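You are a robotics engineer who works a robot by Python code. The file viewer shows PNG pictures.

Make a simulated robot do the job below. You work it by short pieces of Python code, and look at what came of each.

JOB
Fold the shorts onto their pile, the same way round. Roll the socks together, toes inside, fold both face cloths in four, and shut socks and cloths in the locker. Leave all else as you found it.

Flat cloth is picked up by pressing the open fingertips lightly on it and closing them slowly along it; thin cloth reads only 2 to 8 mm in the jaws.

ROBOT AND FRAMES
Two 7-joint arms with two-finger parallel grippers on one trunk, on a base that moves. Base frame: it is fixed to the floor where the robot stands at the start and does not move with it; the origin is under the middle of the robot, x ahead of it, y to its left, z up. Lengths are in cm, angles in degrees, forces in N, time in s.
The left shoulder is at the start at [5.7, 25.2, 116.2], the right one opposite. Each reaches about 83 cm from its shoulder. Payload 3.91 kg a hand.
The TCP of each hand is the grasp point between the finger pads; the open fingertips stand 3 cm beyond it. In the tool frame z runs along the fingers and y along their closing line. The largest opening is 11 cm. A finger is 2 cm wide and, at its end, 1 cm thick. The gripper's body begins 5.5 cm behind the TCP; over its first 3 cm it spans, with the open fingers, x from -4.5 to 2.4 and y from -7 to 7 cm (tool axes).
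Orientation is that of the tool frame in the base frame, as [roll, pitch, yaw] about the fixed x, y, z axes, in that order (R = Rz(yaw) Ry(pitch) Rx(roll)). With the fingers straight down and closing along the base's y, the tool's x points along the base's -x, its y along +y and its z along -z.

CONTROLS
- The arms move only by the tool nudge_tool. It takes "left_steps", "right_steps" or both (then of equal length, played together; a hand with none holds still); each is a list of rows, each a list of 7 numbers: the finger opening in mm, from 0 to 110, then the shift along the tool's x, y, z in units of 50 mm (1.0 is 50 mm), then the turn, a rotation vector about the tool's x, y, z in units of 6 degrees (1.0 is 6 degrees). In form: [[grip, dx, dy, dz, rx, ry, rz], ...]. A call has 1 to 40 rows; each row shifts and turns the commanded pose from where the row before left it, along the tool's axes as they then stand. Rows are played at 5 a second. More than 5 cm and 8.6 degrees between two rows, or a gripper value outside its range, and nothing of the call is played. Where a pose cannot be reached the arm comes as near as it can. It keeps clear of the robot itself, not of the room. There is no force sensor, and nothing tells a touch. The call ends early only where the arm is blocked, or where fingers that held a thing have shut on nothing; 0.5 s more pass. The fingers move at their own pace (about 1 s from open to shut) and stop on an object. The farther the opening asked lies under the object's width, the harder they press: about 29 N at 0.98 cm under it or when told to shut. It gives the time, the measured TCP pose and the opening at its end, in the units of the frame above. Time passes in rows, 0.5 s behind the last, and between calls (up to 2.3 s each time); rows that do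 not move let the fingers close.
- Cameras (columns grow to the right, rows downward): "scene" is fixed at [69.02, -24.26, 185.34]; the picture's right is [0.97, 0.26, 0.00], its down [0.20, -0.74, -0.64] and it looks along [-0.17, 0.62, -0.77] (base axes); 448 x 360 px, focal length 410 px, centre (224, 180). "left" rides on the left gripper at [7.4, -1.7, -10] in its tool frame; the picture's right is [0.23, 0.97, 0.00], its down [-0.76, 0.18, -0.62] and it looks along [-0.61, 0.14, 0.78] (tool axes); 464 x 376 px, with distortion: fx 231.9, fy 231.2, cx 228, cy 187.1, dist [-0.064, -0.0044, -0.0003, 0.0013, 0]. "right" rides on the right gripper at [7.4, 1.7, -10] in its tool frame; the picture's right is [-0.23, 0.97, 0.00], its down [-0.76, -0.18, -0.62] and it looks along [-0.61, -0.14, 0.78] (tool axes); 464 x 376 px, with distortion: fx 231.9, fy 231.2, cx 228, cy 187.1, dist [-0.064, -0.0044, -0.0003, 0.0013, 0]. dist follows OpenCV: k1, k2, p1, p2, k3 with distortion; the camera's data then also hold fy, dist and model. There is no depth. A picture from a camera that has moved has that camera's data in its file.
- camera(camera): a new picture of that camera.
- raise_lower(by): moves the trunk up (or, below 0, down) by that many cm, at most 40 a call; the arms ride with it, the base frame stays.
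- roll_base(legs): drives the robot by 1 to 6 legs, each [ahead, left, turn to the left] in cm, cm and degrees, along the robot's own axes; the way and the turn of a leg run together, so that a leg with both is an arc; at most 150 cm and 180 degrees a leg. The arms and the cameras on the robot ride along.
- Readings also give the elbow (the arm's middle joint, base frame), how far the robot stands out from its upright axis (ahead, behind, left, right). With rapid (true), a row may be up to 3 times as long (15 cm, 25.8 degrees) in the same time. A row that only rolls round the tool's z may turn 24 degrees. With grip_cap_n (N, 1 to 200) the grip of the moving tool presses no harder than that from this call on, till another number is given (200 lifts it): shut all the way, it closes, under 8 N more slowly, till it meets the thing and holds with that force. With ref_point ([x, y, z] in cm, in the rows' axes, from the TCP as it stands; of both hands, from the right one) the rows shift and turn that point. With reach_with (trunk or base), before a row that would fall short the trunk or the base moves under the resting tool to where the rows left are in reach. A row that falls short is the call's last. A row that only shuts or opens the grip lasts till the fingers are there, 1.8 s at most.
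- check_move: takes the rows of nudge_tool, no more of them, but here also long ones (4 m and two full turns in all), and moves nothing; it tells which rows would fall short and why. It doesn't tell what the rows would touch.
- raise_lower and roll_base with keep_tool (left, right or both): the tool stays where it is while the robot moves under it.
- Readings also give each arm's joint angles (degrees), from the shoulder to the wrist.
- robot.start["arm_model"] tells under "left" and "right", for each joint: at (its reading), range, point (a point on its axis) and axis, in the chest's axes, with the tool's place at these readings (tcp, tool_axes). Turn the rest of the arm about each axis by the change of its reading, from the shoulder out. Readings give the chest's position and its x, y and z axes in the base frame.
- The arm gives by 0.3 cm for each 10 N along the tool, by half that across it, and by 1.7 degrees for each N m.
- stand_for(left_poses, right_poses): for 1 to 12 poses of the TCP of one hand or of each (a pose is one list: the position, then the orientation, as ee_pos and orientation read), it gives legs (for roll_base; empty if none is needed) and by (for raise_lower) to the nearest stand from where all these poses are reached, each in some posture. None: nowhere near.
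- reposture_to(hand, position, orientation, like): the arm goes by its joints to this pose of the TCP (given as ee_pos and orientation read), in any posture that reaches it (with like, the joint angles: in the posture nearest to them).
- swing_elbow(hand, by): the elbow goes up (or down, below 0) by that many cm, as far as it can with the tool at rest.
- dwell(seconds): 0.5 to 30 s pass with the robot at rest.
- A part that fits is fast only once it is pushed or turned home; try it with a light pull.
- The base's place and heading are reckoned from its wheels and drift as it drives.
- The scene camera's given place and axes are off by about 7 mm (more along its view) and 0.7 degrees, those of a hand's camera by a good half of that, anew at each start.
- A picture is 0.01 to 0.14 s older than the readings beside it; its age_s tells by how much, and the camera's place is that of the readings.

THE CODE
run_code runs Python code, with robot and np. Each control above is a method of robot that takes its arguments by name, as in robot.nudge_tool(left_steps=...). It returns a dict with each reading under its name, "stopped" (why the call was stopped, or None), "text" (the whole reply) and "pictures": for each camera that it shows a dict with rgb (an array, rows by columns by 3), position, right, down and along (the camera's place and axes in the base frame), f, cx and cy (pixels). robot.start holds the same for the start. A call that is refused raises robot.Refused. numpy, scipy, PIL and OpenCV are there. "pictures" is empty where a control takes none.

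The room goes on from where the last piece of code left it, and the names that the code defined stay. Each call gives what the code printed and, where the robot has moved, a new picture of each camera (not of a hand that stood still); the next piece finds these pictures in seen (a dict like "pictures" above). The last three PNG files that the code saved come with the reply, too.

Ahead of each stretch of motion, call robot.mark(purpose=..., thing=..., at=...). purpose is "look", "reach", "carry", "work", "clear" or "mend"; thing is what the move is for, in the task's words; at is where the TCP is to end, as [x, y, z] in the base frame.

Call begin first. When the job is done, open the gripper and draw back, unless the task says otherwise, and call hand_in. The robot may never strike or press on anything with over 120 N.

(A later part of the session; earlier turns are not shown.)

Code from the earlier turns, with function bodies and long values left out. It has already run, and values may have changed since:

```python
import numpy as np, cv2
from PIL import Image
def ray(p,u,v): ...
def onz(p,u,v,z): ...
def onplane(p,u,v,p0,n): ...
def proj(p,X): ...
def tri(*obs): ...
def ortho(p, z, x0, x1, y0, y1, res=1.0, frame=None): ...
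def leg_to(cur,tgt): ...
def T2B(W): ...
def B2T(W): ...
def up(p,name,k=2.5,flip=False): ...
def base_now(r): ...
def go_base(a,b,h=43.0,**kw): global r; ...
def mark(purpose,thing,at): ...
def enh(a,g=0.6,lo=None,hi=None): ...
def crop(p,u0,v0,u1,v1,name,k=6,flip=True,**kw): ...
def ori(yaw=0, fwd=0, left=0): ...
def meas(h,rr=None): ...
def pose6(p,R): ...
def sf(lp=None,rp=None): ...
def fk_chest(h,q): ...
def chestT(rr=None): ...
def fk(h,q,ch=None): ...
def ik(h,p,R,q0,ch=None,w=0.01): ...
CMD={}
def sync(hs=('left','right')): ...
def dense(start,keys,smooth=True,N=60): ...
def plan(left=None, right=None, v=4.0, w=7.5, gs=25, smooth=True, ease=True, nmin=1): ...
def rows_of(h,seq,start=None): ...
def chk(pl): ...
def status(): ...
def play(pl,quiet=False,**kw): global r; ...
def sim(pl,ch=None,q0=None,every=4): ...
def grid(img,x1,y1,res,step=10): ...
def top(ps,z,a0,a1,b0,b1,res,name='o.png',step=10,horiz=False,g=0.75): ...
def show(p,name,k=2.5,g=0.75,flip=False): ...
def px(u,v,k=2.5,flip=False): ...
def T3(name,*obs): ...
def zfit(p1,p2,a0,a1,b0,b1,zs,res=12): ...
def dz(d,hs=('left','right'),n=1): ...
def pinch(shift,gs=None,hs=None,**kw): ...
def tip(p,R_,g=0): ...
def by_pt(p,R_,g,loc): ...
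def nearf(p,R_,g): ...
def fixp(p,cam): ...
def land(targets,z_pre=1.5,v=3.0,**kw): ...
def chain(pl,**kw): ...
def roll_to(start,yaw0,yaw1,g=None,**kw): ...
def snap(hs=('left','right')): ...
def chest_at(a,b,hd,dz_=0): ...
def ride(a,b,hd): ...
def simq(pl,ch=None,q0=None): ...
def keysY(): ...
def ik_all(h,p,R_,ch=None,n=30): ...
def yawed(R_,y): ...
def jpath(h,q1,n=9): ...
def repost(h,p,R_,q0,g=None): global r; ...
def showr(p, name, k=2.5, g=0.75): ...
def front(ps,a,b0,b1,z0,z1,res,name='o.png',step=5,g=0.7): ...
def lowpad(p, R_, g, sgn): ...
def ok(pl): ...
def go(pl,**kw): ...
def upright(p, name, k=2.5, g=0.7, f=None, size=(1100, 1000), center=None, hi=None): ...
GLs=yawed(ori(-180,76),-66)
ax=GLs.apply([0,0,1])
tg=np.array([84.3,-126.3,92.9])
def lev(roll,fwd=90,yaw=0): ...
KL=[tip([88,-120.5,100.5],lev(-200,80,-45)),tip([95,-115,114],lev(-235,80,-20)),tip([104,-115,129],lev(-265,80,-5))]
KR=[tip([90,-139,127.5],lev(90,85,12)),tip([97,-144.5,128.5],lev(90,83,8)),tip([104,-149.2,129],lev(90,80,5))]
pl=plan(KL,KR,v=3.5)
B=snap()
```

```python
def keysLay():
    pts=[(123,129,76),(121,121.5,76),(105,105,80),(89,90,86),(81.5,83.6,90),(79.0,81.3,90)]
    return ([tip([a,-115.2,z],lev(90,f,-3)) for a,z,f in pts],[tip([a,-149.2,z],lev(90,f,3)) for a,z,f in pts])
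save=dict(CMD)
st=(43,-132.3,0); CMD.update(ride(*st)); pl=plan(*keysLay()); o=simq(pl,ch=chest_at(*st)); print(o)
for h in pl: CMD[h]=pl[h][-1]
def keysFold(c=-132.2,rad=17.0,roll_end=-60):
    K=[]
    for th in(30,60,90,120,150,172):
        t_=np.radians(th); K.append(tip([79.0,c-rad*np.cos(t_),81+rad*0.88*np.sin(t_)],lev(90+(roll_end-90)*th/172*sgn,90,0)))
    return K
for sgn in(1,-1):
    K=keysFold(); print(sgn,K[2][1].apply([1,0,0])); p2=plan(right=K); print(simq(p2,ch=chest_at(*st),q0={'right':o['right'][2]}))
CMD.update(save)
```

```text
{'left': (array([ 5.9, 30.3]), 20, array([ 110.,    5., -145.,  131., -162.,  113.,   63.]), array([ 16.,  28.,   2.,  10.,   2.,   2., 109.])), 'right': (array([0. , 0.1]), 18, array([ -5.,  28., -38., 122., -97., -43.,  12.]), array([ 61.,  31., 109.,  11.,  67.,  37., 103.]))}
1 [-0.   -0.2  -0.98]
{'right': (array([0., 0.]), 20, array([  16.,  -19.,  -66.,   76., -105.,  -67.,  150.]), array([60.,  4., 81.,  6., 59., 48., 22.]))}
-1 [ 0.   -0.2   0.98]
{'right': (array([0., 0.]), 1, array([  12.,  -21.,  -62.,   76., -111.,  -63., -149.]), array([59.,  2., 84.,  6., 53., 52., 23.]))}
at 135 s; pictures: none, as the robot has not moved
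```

```python
def keysLay(rl=90,fl=90,yl=-3):
    pts=[(123,129,76,0),(121,121.5,76,0),(105,105,80,0.4),(89,90,86,0.8),(81.5,83.6,90,1),(79.0,81.3,90,1)]
    return ([tip([a,-115.2,z],lev(90+(rl-90)*u,76+(fl-76)*u,-3+(yl+3)*u)) for a,z,f,u in pts],[tip([a,-149.2,z],lev(90,f,3)) for a,z,f,u in pts])
save=dict(CMD); CMD.update(ride(*st))
for rl,fl,yl in[(90,45,-3),(120,50,-15),(135,70,-15),(135,90,-10),(110,35,-15),(120,80,-25)]:
    pl=plan(*keysLay(rl,fl,yl)); print(rl,fl,yl,simq({'left':pl['left']},ch=chest_at(*st)))
CMD.update(save)
```

```text
90 45 -3 {'left': (array([1.2, 5. ]), 19, array([ 118.,   18., -145.,  142., -162.,   92.,   52.]), array([ 38.,  41.,   2.,   2.,   2.,  23., 120.]))}
120 50 -15 {'left': (array([1.4, 7.9]), 18, array([ -10.,  -21.,    4.,  142., -162.,   63., -100.]), array([50.,  2., 56.,  2.,  2., 41., 72.]))}
135 70 -15 {'left': (array([1.2, 8.9]), 12, array([ -19.,  -13.,    0.,  137., -143.,   33.,  -95.]), array([47.,  2., 41.,  4.,  2., 48., 76.]))}
135 90 -10 {'left': (array([ 6.5, 32.8]), 20, array([ 111.,    4., -145.,  133., -162.,  113.,  107.]), array([16., 27.,  2.,  9.,  2.,  2., 65.]))}
110 35 -15 {'left': (array([1.3, 2.4]), 20, array([  79.,   54.,  -96.,  142., -162.,   78.,   10.]), array([ 50.,  46.,  51.,   2.,   2.,  34., 128.]))}
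120 80 -25 {'left': (array([0.7, 5.9]), 10, array([ -17.,   -8.,    7.,  129., -106.,   36., -140.]), array([49.,  2., 66.,  8.,  2., 49., 32.]))}
at 135 s; pictures: none, as the robot has not moved
```

```python
mark("mend","shorts",[107,-115,129.5])
go_base(39,-132.3,43); sync()
for rl,fl,yl in[(90,90,-3),(90,45,-3),(120,50,-15),(135,70,-15),(135,90,-10),(110,35,-15),(120,80,-25),(120,80,10),(100,70,15)]:
    pl=plan(*keysLay(rl,fl,yl)); print(rl,fl,yl,ok(pl))
```

```text
stopped None | cut None | base [  39.09 -132.69] 43.0
CHECK left hand would fall short: row 10, 11, 12, 13, 14, 15, 16, 17, 18, 19, 20, 21 (row 10: joint 5 at its end (1 is at the shoulder); short by 2.4 cm and 1.0 degrees; another posture of the arm reaches the last pose; with reach_with the robot looks for a place from which the rows are in reach)
90 90 -3 False
CHECK left hand would fall short: row 21, 22 (row 21: joint 3, 5 at its end (1 is at the shoulder); short by 3.7 cm and 1.0 degrees; another posture of the arm reaches the last pose; with reach_with the robot looks for a place from which the rows are in reach)
90 45 -3 False
CHECK left hand would fall short: row 17, 18, 19, 20, 21, 22 (row 17: joint 5 at its end (1 is at the shoulder); short by 3.2 cm and 2.0 degrees; another posture of the arm reaches the last pose; with reach_with the robot looks for a place from which the rows are in reach)
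120 50 -15 False
CHECK left hand would fall short: row 12, 13, 14, 15, 16, 17, 18, 19, 20, 21, 22 (row 12: joint 5 at its end (1 is at the shoulder); short by 3.4 cm and 2.0 degrees; another posture of the arm reaches the last pose; with reach_with the robot looks for a place from which the rows are in reach)
135 70 -15 False
CHECK left hand would fall short: row 10, 11, 12, 13, 14, 15, 16, 17, 18, 19, 20, 21, 22 (row 10: joint 5 at its end (1 is at the shoulder); short by 2.7 cm and 2.0 degrees; another posture of the arm reaches the last pose; with reach_with the robot looks for a place from which the rows are in reach)
135 90 -10 False
110 35 -15 True
CHECK left hand would fall short: row 11, 12, 13, 14, 15, 16, 17, 18, 19, 20, 21, 22 (row 11: joint 5 at its end (1 is at the shoulder); short by 3.5 cm and 2.0 degrees; another posture of the arm reaches the last pose; with reach_with the robot looks for a place from which the rows are in reach)
120 80 -25 False
CHECK left hand would fall short: row 13, 14, 15, 16, 17, 19, 21 (row 13: joint 3, 5 at its end (1 is at the shoulder); short by 3.0 cm and 2.0 degrees; another posture of the arm reaches the last pose; with reach_with the robot looks for a place from which the rows are in reach)
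120 80 10 False
CHECK left hand would fall short: row 21, 22 (row 21: joint 3, 5, 6 at its end (1 is at the shoulder); short by 2.6 cm and 1.0 degrees; another posture of the arm reaches the last pose; with reach_with the robot looks for a place from which the rows are in reach)
100 70 15 False
at 141 s; pictures: scene, right, left
```

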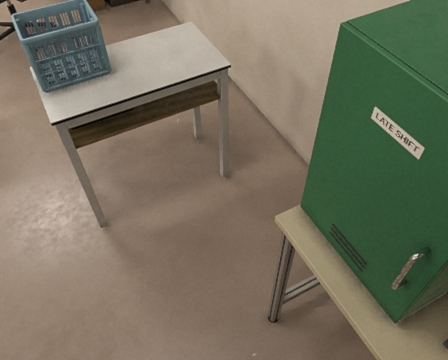

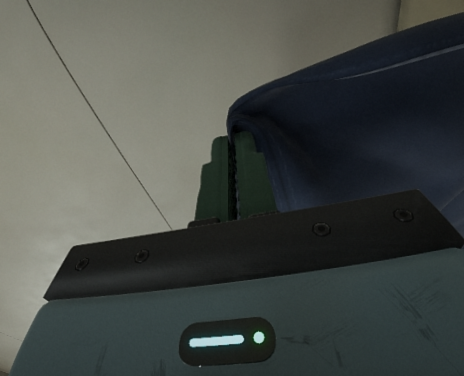

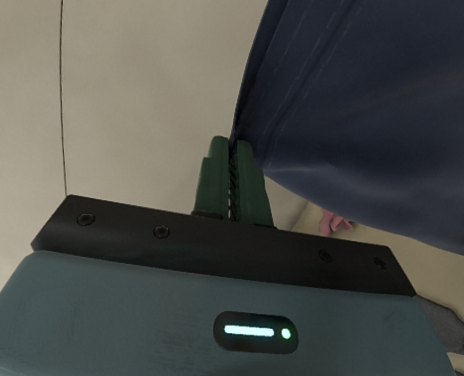

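```python
pl=plan(*keysLay(110,35,-15),v=3.6)
mark("mend","shorts",[76,-149.3,81.3])
go(pl)
B=snap(); show(B['left'],'l.png'); show(B['right'],'r.png'); top([B['left']],80.3,65,130,-165,-95,12,step=5)
```

```text
left at [  77.33 -114.8    83.75] err [-0.01 -0.05 -0.01] rot err 0.2 open 0.34 q [67.1, 54.5, -79.8, 138.5, -161.7, 77.2, 0.0] elb [ 59.89 -81.95 100.91]
right at [  76.1  -149.31   81.27] err [ 0.1   0.04 -0.03] rot err 0.3 open 0.31 q [-5.9, 15.3, -25.2, 118.4, -100.4, -26.3, 11.2] elb [  30.67 -165.19   86.9 ]
t 147.8 chest [  42.76 -132.49  117.2 ] stopped None {"left joints allow a turn about the tool's z of": [210.0, -190.0], "right joints allow a turn about the tool's z of": [160.0, -130.0]}
at 148 s; pictures: scene, right, left, l.png, r.png, o.png
```

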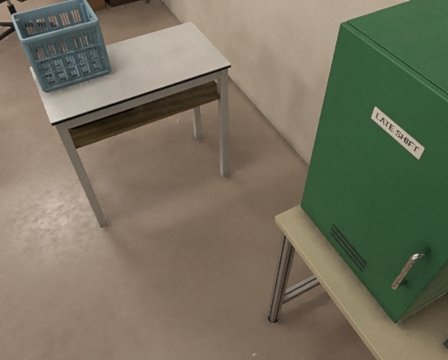

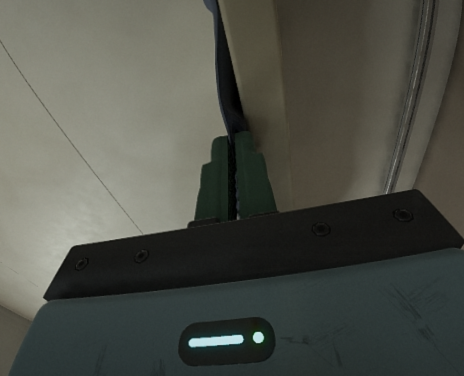

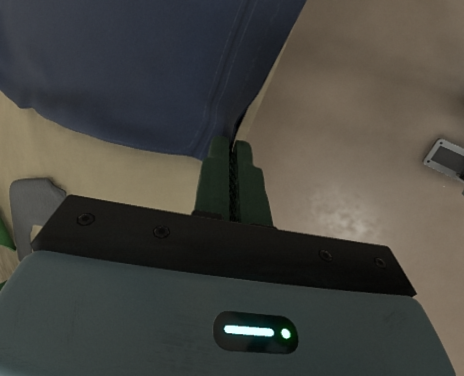

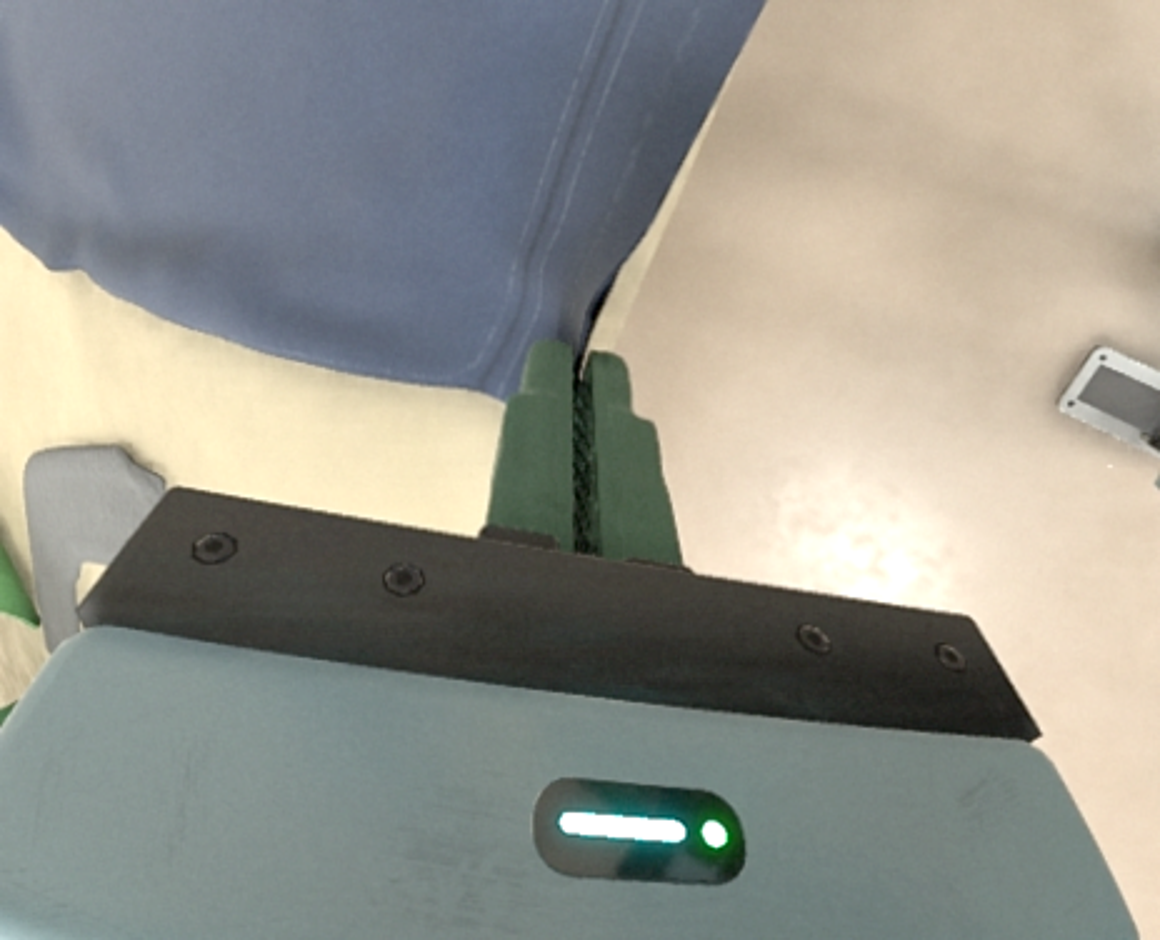

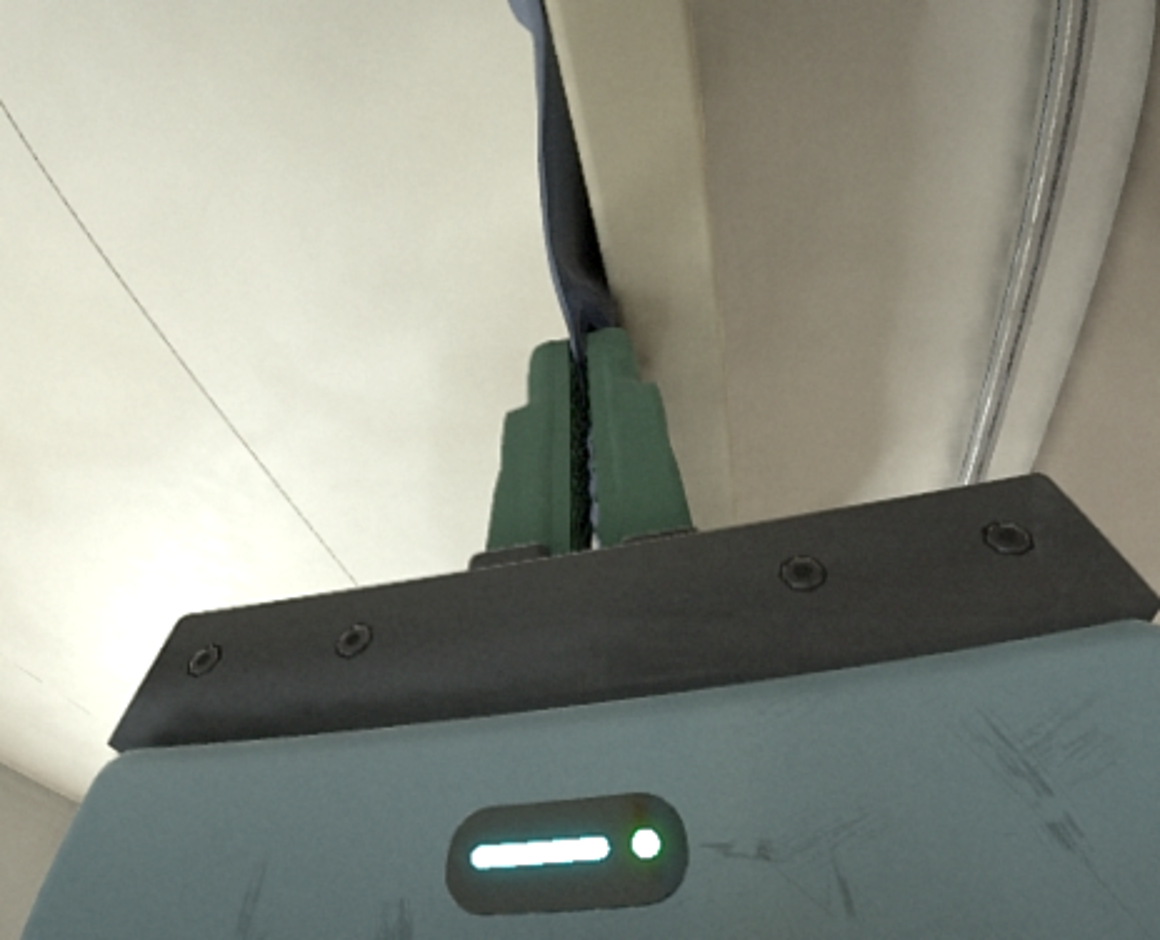

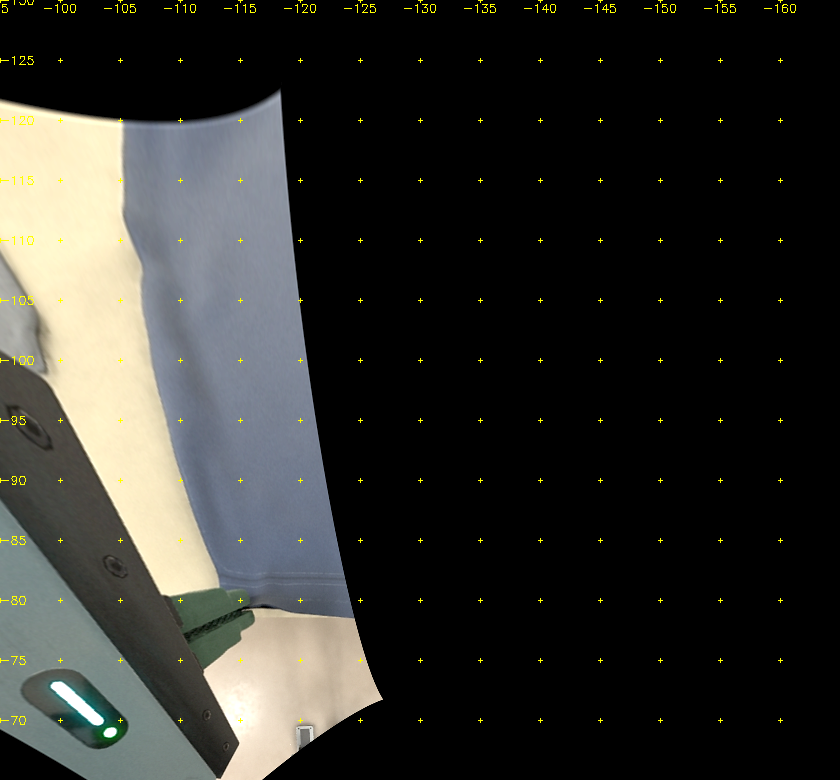

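```python
LR=CMD['left'][1]; Lp=CMD['left'][0]; Rp,RR,_=CMD['right']
L1_=Lp+[-2.8,0,-1.0]
pl={'left':[(Lp+[-1.4,0,-0.4],LR,0),(L1_,LR,0),(L1_,LR,14),(L1_,LR,28),(L1_-LR.apply([0,0,2.5])+[0,1,0],LR,40)],'right':[(Rp+[-0.2,0,0],RR,0)]+[(Rp+[-0.4,0,0],RR,0)]*4}
print(ok(pl))
p2=chain(pl,left=[([78,-113,92],lev(100,25,-15),50),([88,-118,108],ori(30,8,-10),50)]); print(ok(p2)); print(simq({'left':p2['left']}))
```

```text
CHECK left hand would fall short: row 2, 5 (row 2: joint 5 at its end (1 is at the shoulder); short by 0.9 cm and 0.0 degrees; the last pose is in reach with the trunk moved by 5.0 cm; with reach_with the robot looks for a place from which the rows are in reach)
False
CHECK left hand would fall short: row 2, 5 (row 2: joint 5 at its end (1 is at the shoulder); short by 0.9 cm and 0.0 degrees; another posture of the arm reaches the last pose; with reach_with the robot looks for a place from which the rows are in reach)
False
{'left': (array([2.1, 2.3]), 4, array([123.,  41., -83., 108., -84.,  88., -82.]), array([47., 64., 43.,  2.,  2., 27., 90.]))}
at 148 s; pictures: scene
```

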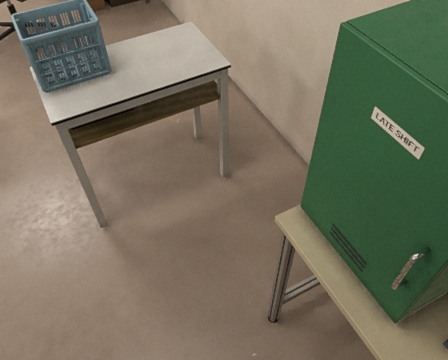

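```python
LR2=lev(102,20,-12); e=tip([76.3,-115.2,80.4],LR2)[0]
pl=plan(left=[(e,LR2,0)],v=1.5,w=5,ease=False)
pl['left']+=[(e,LR2,14),(e,LR2,28),(e+[0.2,0.5,2.5],LR2,40),(e+[0.5,2,6],LR2,55)]
mark("clear","shorts",e+[0.5,2,6])
go(pl)
B=snap(['left']); show(B['left'],'l.png'); top([B['left']],80.3,65,130,-165,-95,12,step=5)
PL=(np.array([67,-104,84.]),lev(-90,88,-15))
qL=ik('left',PL[0],PL[1],np.array([10,33,-55,125,-85,-45,5.])); print(qL); jpath('left',qL[0])
```

```text
left at [  75.86 -113.01   89.25] err [ 0.06 -0.02  0.03] rot err 0.3 open 5.46 q [79.1, 55.1, -74.2, 141.3, -131.2, 89.6, -9.0] elb [ 62.66 -81.66 104.79]
right at [  76.13 -149.36   81.29] err [ 0.13  0.   -0.01] rot err 0.1 open 0.31 q [-5.9, 15.2, -25.2, 118.4, -100.2, -26.4, 10.9] elb [  30.67 -165.19   86.9 ]
t 150.4 chest [  42.75 -132.49  117.21] stopped None {"left joints allow a turn about the tool's z of": [190.0, -210.0]}
(array([ -0.95,  71.76, -53.58, 129.07, -95.7 , -62.32,  37.38]), np.float64(0.01732757564141823), np.float64(0.051035328133171035))
  0.00 [  75.83 -113.     89.2 ] z-axis [ 0.33 -0.07 -0.94] elb [ 62.68 -81.68 104.8 ] wr [  69.56 -111.68  107.1 ]
  0.12 [  72.42 -117.36   86.  ] z-axis [ 0.18 -0.37 -0.91] elb [ 59.79 -80.89 102.63] wr [  68.9  -110.38  103.32]
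  0.25 [  69.55 -120.87   84.9 ] z-axis [ 0.1  -0.63 -0.77] elb [ 56.7  -80.14 101.11] wr [  67.6  -108.97   99.6 ]
  0.38 [  67.92 -122.92   85.18] z-axis [ 0.12 -0.81 -0.57] elb [ 53.53 -79.42 100.25] wr [  65.67 -107.48   96.05]
  0.50 [  67.64 -123.06   85.93] z-axis [ 0.24 -0.9  -0.36] elb [ 50.43 -78.74 100.03] wr [  63.15 -105.92   92.8 ]
  0.62 [  68.25 -121.07   86.35] z-axis [ 0.43 -0.88 -0.19] elb [ 47.52 -78.1  100.39] wr [  60.09 -104.28   89.95]
  0.75 [  68.92 -116.97   86.02] z-axis [ 0.65 -0.76 -0.08] elb [ 44.92 -77.5  101.26] wr [  56.58 -102.6    87.6 ]
  0.88 [  68.74 -111.09   85.06] z-axis [ 0.84 -0.54 -0.04] elb [ 42.7  -76.94 102.54] wr [  52.74 -100.87   85.83]
  1.00 [  67.01 -104.02   84.  ] z-axis [ 0.97 -0.26 -0.04] elb [ 40.92 -76.43 104.13] wr [ 48.66 -99.11  84.67]
at 150 s; pictures: scene, left, l.png, o.png
```

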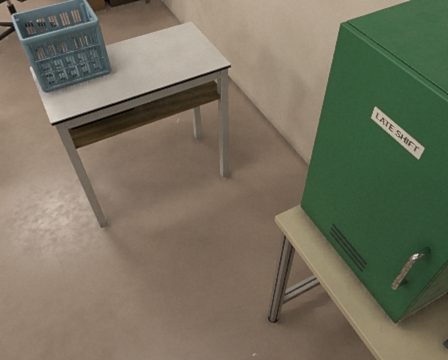

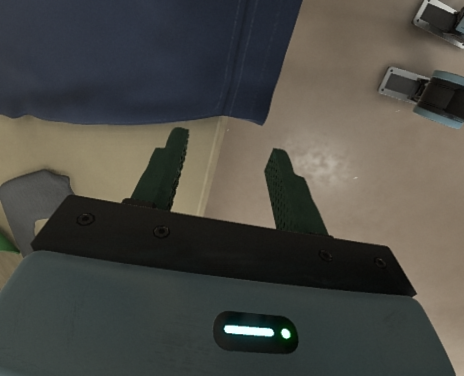

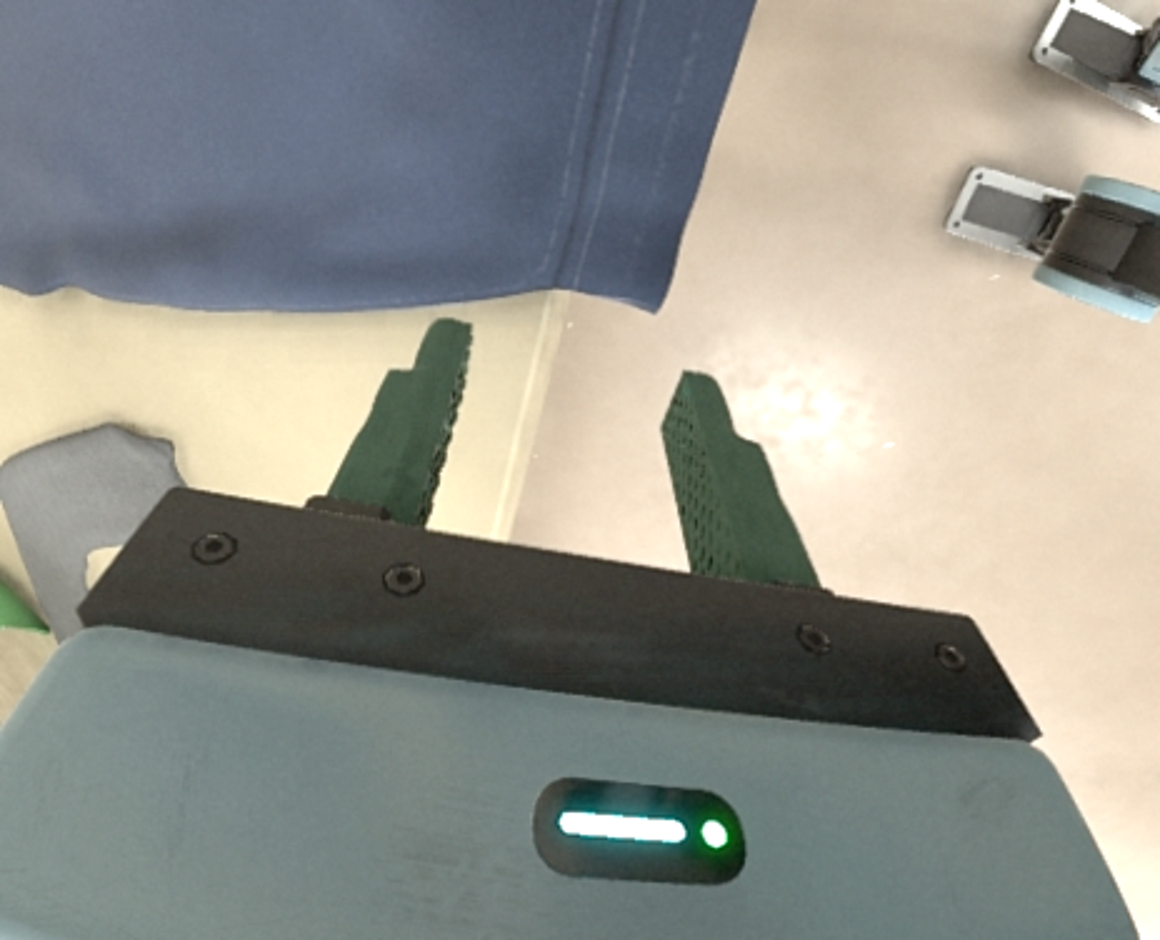

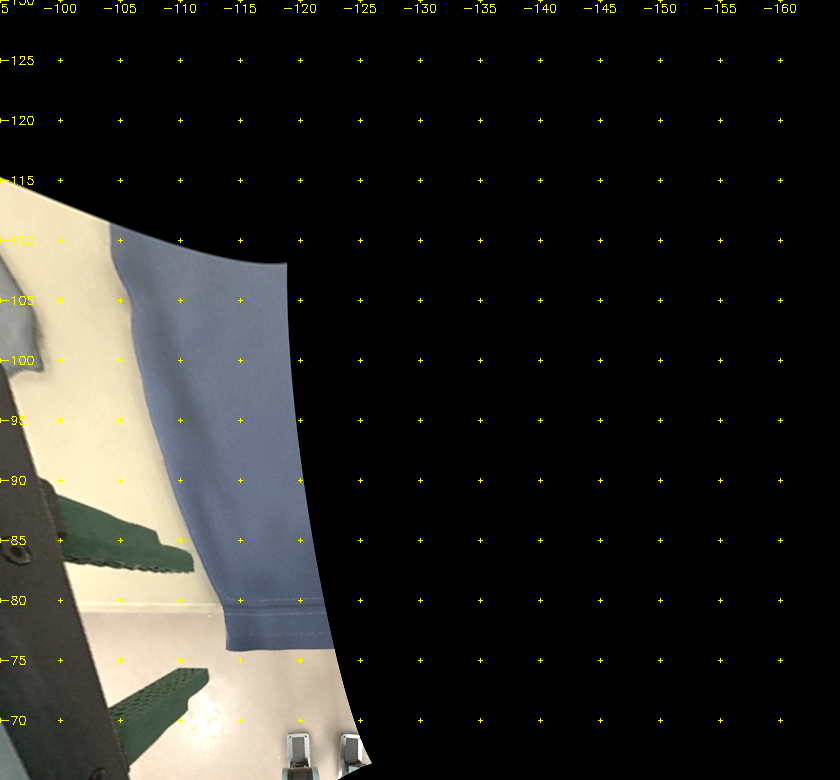

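```python
mark("clear","shorts",[65,-101,84])
repost('left',[65,-101,84],lev(-90,88,-18),qL[0])
def keysFold(c=-132.6,rad=16.7,a=78.9):
    K=[]
    for th in(25,55,90,125,155,174):
        t_=np.radians(th); K.append(tip([a,c-rad*np.cos(t_),81.0+rad*0.86*np.sin(t_)],lev(90+165*th/174,90,3+14*th/174)))
    return K
K=keysFold(); print(K[2][1].apply([1,0,0]),K[-1][1].apply([1,0,0]),K[-1][0])
pl=plan(right=K,w=8.2); print(len(pl['right']),ok(pl),simq(pl)); status()
```

```text
left ik [  -4.   79.  -55.  127. -101.  -67.   46.] 0.0 stopped None
[ 0.01 -0.08  1.  ] [-0.28  0.92  0.26] [  76.03 -116.87   82.5 ]
22 True {'right': (array([0. , 0.1]), 2, array([  29.,   -5.,  -72.,   87.,  -85.,  -55., -169.]), array([58., 18., 75.,  8., 65., 60.,  3.]))}
left at [  65.   -100.98   83.99] err [ 0.    0.02 -0.01] rot err 0.2 open 5.46 q [-4.2, 78.6, -54.6, 127.0, -101.3, -66.5, 46.1] elb [ 41.95 -75.1  107.59]
right at [  76.11 -149.35   81.32] err [0.11 0.01 0.02] rot err 0.1 open 0.31 q [-5.9, 15.2, -25.2, 118.6, -100.1, -26.3, 10.8] elb [  30.61 -165.12   86.89]
t 155.2 chest [  42.76 -132.49  117.17] stopped None {}
at 155 s; pictures: scene, left
```

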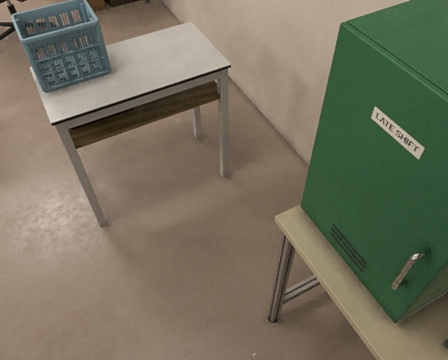

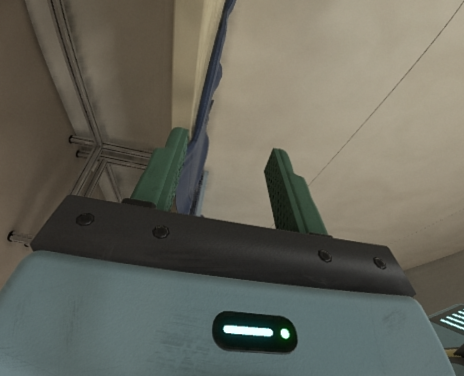

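```python
def keysFold(c=-132.6,rad=16.7,a=78.9):
    K=[]
    for th in(25,55,90,125,155,174):
        t_=np.radians(th); K.append(tip([a,c-rad*np.cos(t_),80.9+rad*0.86*np.sin(t_)],lev(90+162*th/174,90,3+6*th/174)))
    return K
pl=plan(right=keysFold(),w=8.2)
mark("work","shorts",[76,-116.4,82.4])
go(pl)
B=snap(); show(B['left'],'l.png'); show(B['right'],'r.png'); front([B['left'],B['right']],77,-140,-105,72,92,26)
```

```text
left at [  65.02 -100.99   84.01] err [0.02 0.01 0.01] rot err 0.2 open 5.46 q [-4.1, 78.6, -54.6, 126.9, -101.2, -66.5, 46.1] elb [ 41.97 -75.08 107.69]
right at [  76.02 -116.46   82.38] err [ 0.08  0.   -0.02] rot err 0.2 open 0.31 q [39.3, -8.4, -84.2, 80.3, -75.9, -75.2, -162.1] elb [  53.35 -149.84   85.11]
t 160.0 chest [  42.75 -132.49  117.2 ] stopped None {"right joints allow a turn about the tool's z of": [30.0, -10.0]}
at 160 s; pictures: scene, right, l.png, r.png, o.png
```

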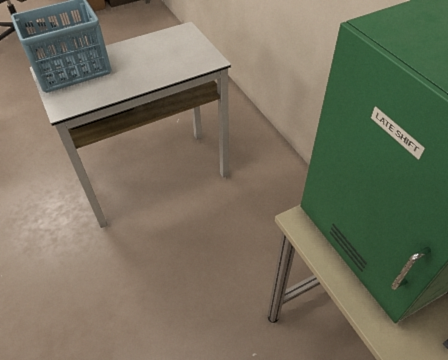

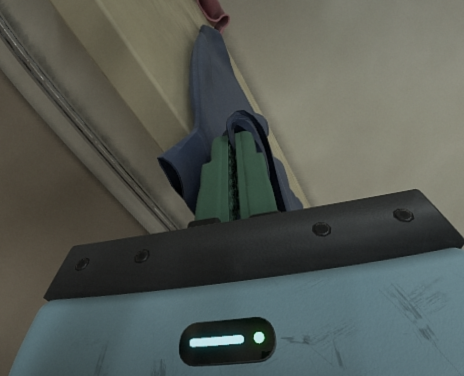

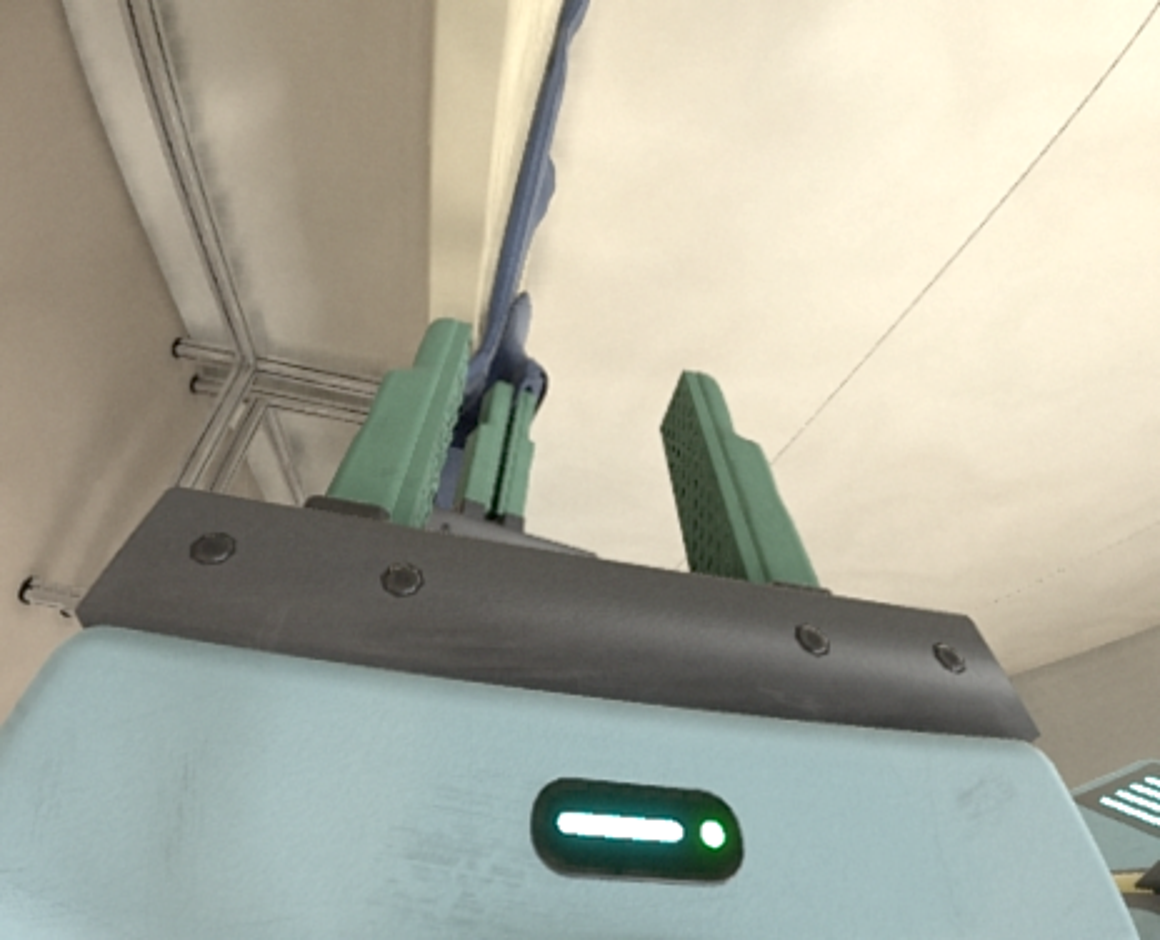

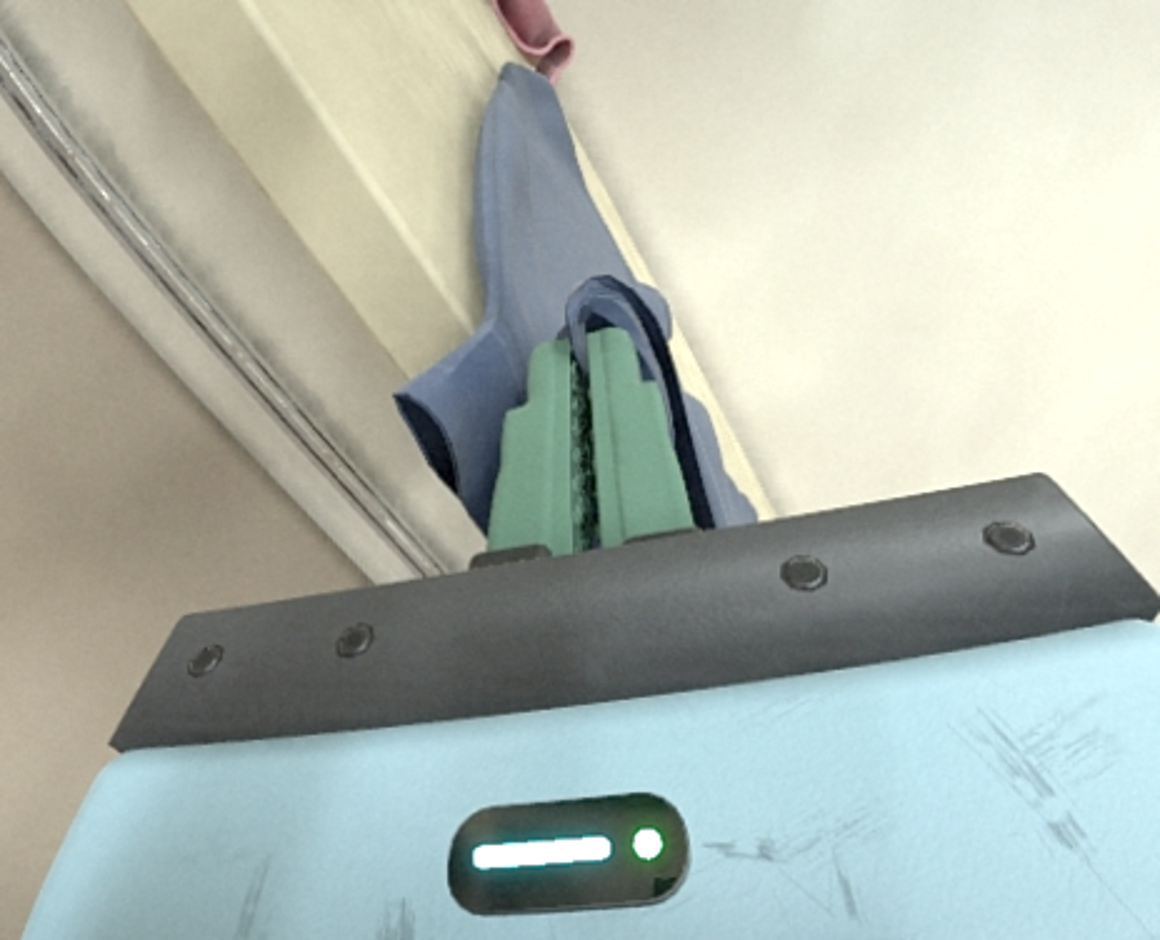

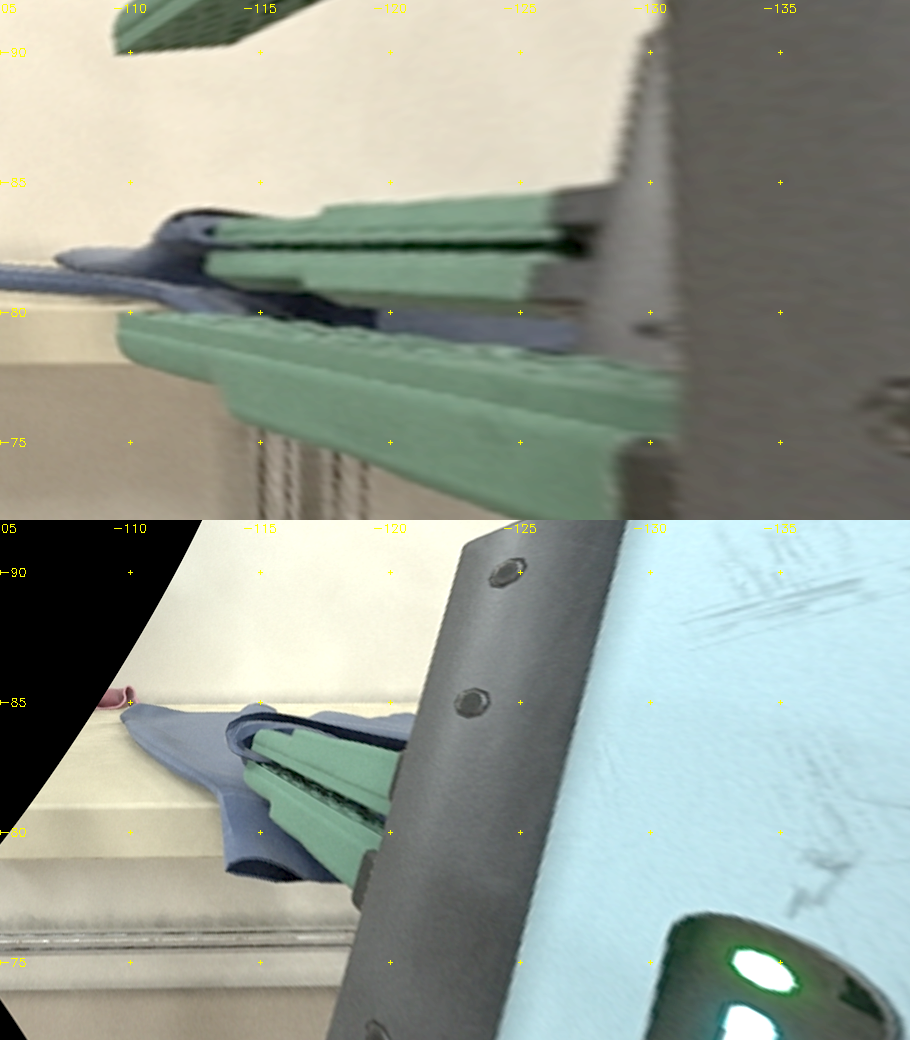

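```python
Rp,RR,_=CMD['right']; z_=RR.apply([0,0,1]); Rq=Rp+[0,0.5,-0.4]
pl={'right':[(Rq,RR,0),(Rq,RR,12),(Rq-1.5*z_,RR,15),(Rq-3.5*z_,RR,16),(Rq-6*z_,RR,22)]}
p2=chain(pl,right=[([68,-124,85],lev(200,88,10),40),([68,-135,84],lev(90,88,14),70)],left=[([65,-101,84],lev(-90,88,-18),60),([68,-109,83],lev(-90,88,-18),70)],w=8.4)
print(len(p2['right']),simq(p2))
mark("reach","shorts",[68,-135,84])
go(p2)
B=snap(); show(B['left'],'l.png'); show(B['right'],'r.png'); front([B['left'],B['right']],77,-140,-105,72,92,26)
```

```text
26 {'left': (array([0., 0.]), 24, array([  3.,  63., -54., 128., -95., -55.,  31.]), array([ 62.,  68.,  92.,  16.,  63.,  48., 126.])), 'right': (array([0., 0.]), 24, array([ 24.,  27., -80., 121., -82., -68.,  -5.]), array([90., 14., 58., 23., 82., 35.,  9.]))}
left at [  68.   -109.04   83.  ] err [ 0.   -0.04  0.  ] rot err 0.2 open 6.97 q [2.2, 62.9, -53.7, 128.2, -95.5, -54.3, 30.6] elb [ 39.89 -78.76  99.6 ]
right at [  68.14 -134.98   83.94] err [ 0.14  0.02 -0.06] rot err 0.2 open 7.0 q [24.2, 26.9, -80.6, 120.9, -81.4, -67.9, -5.6] elb [  45.08 -170.16   85.41]
t 165.7 chest [  42.76 -132.49  117.18] stopped None {"left joints allow a turn about the tool's z of": [200.0, -140.0], "right joints allow a turn about the tool's z of": [170.0, -170.0]}
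at 166 s; pictures: scene, right, left, l.png, r.png, o.png
```

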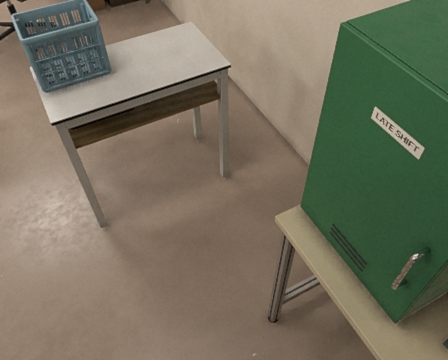

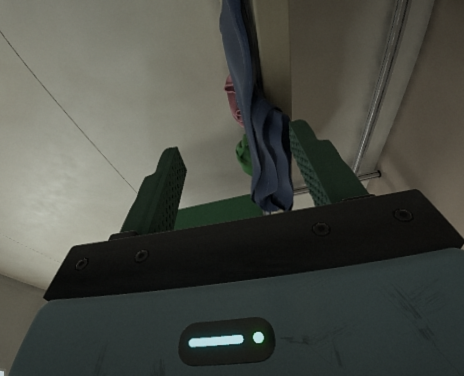

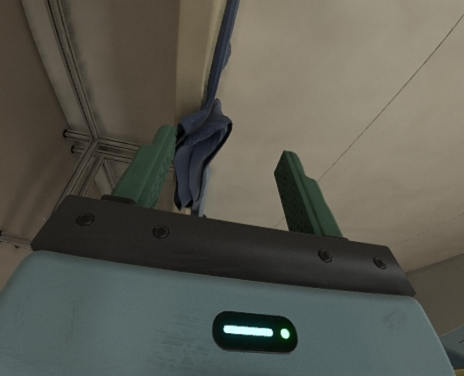

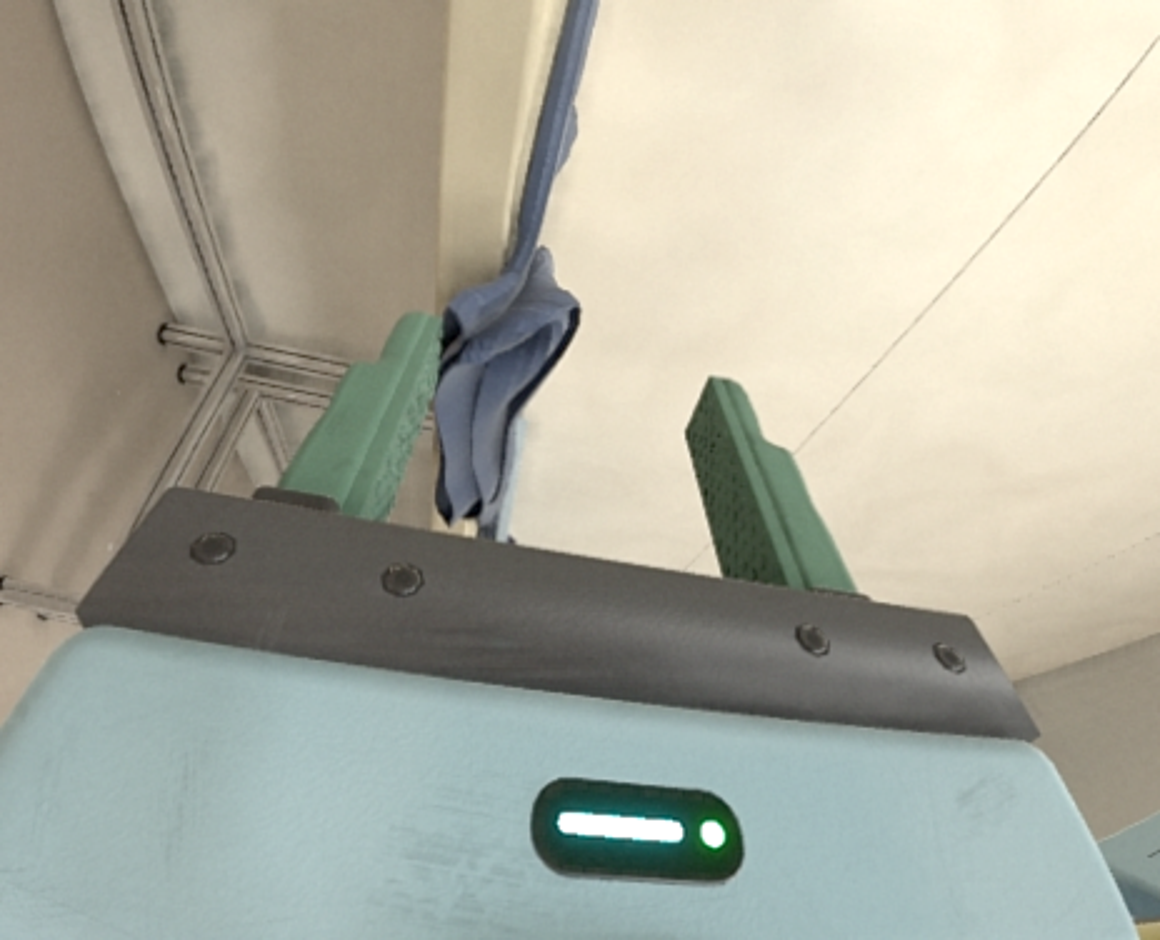

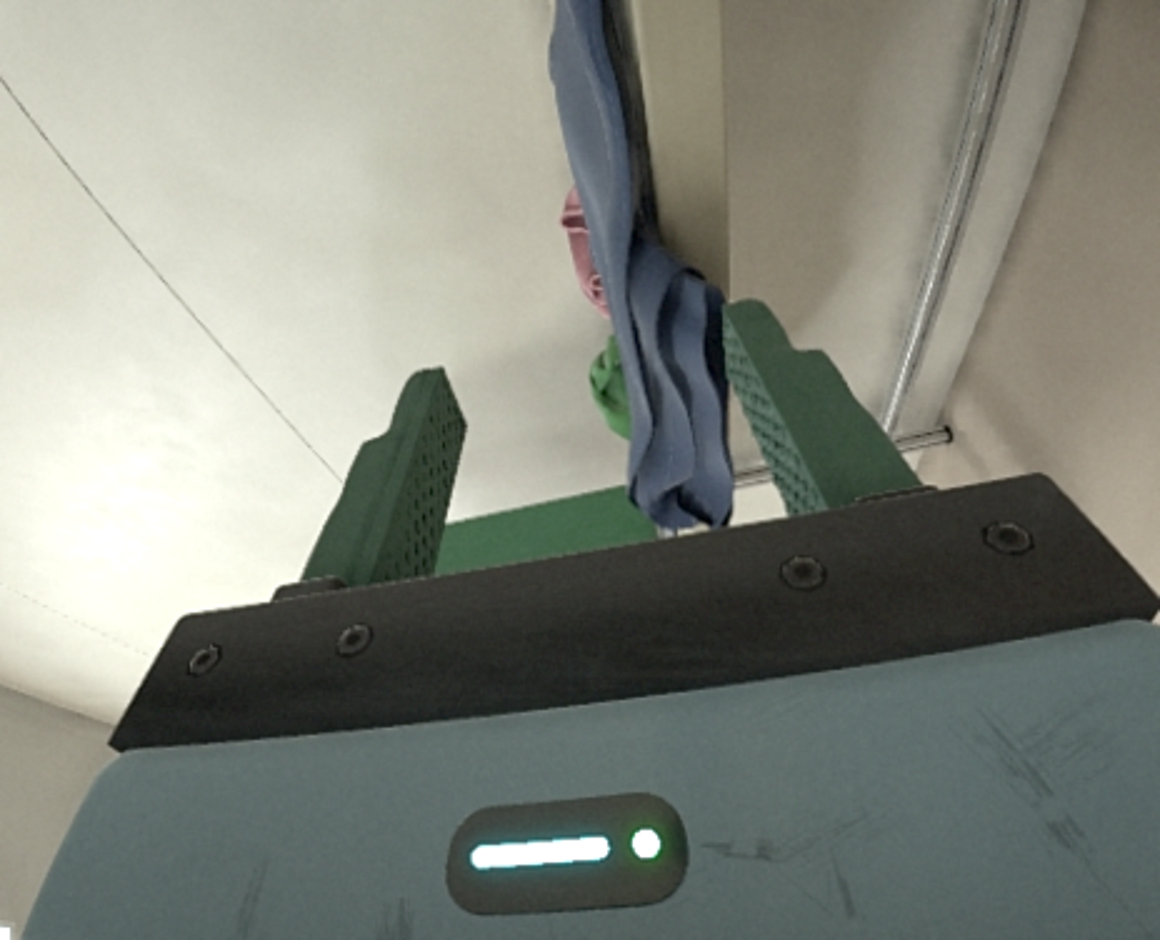

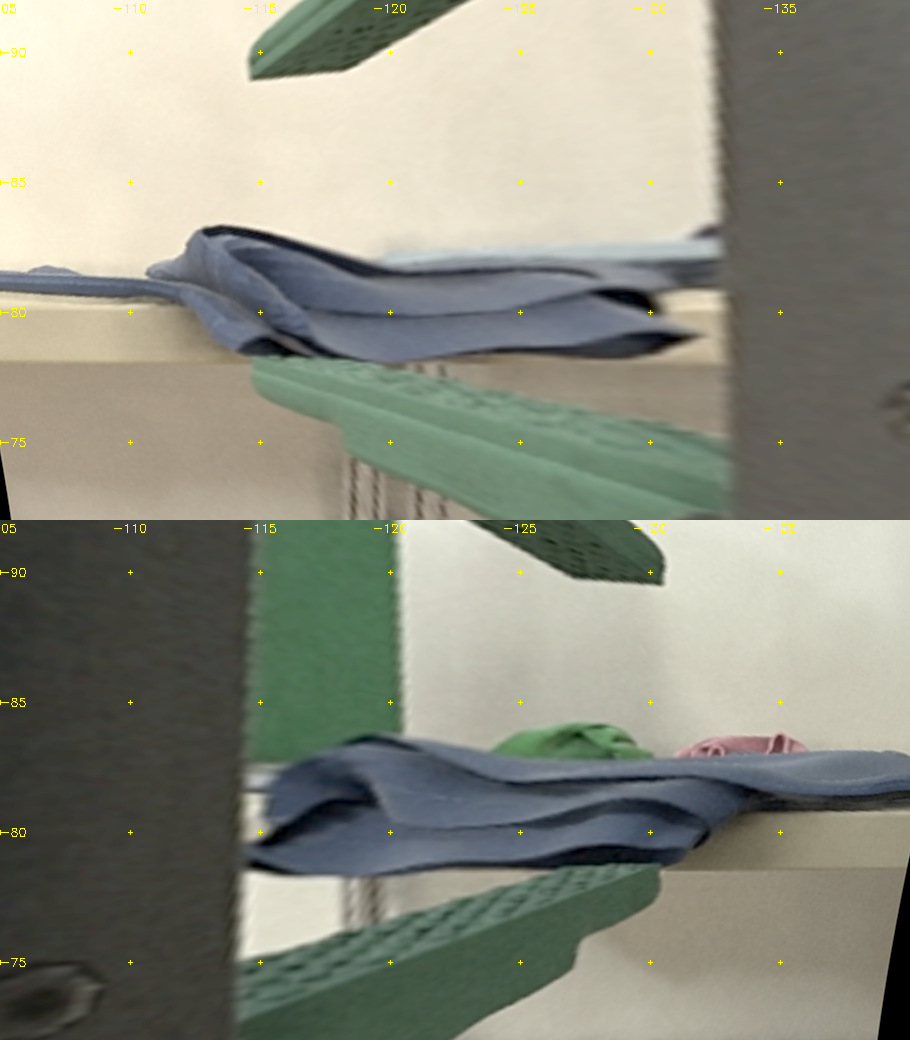

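```python
B19=B
V19L=upright(B['left'],'a.png',f=1700,center=[78,-119,80.5],size=(1200,500),hi=120,g=0.75)
V19R=upright(B['right'],'b.png',f=1700,center=[78,-124,80.5],size=(1200,500),hi=110,g=0.75)
Image.fromarray(np.vstack([np.array(Image.open('a.png')),np.array(Image.open('b.png'))])).save('c.png')
import os; os.remove('a.png'); os.remove('b.png')
```

```text
at 166 s; pictures: c.png
```

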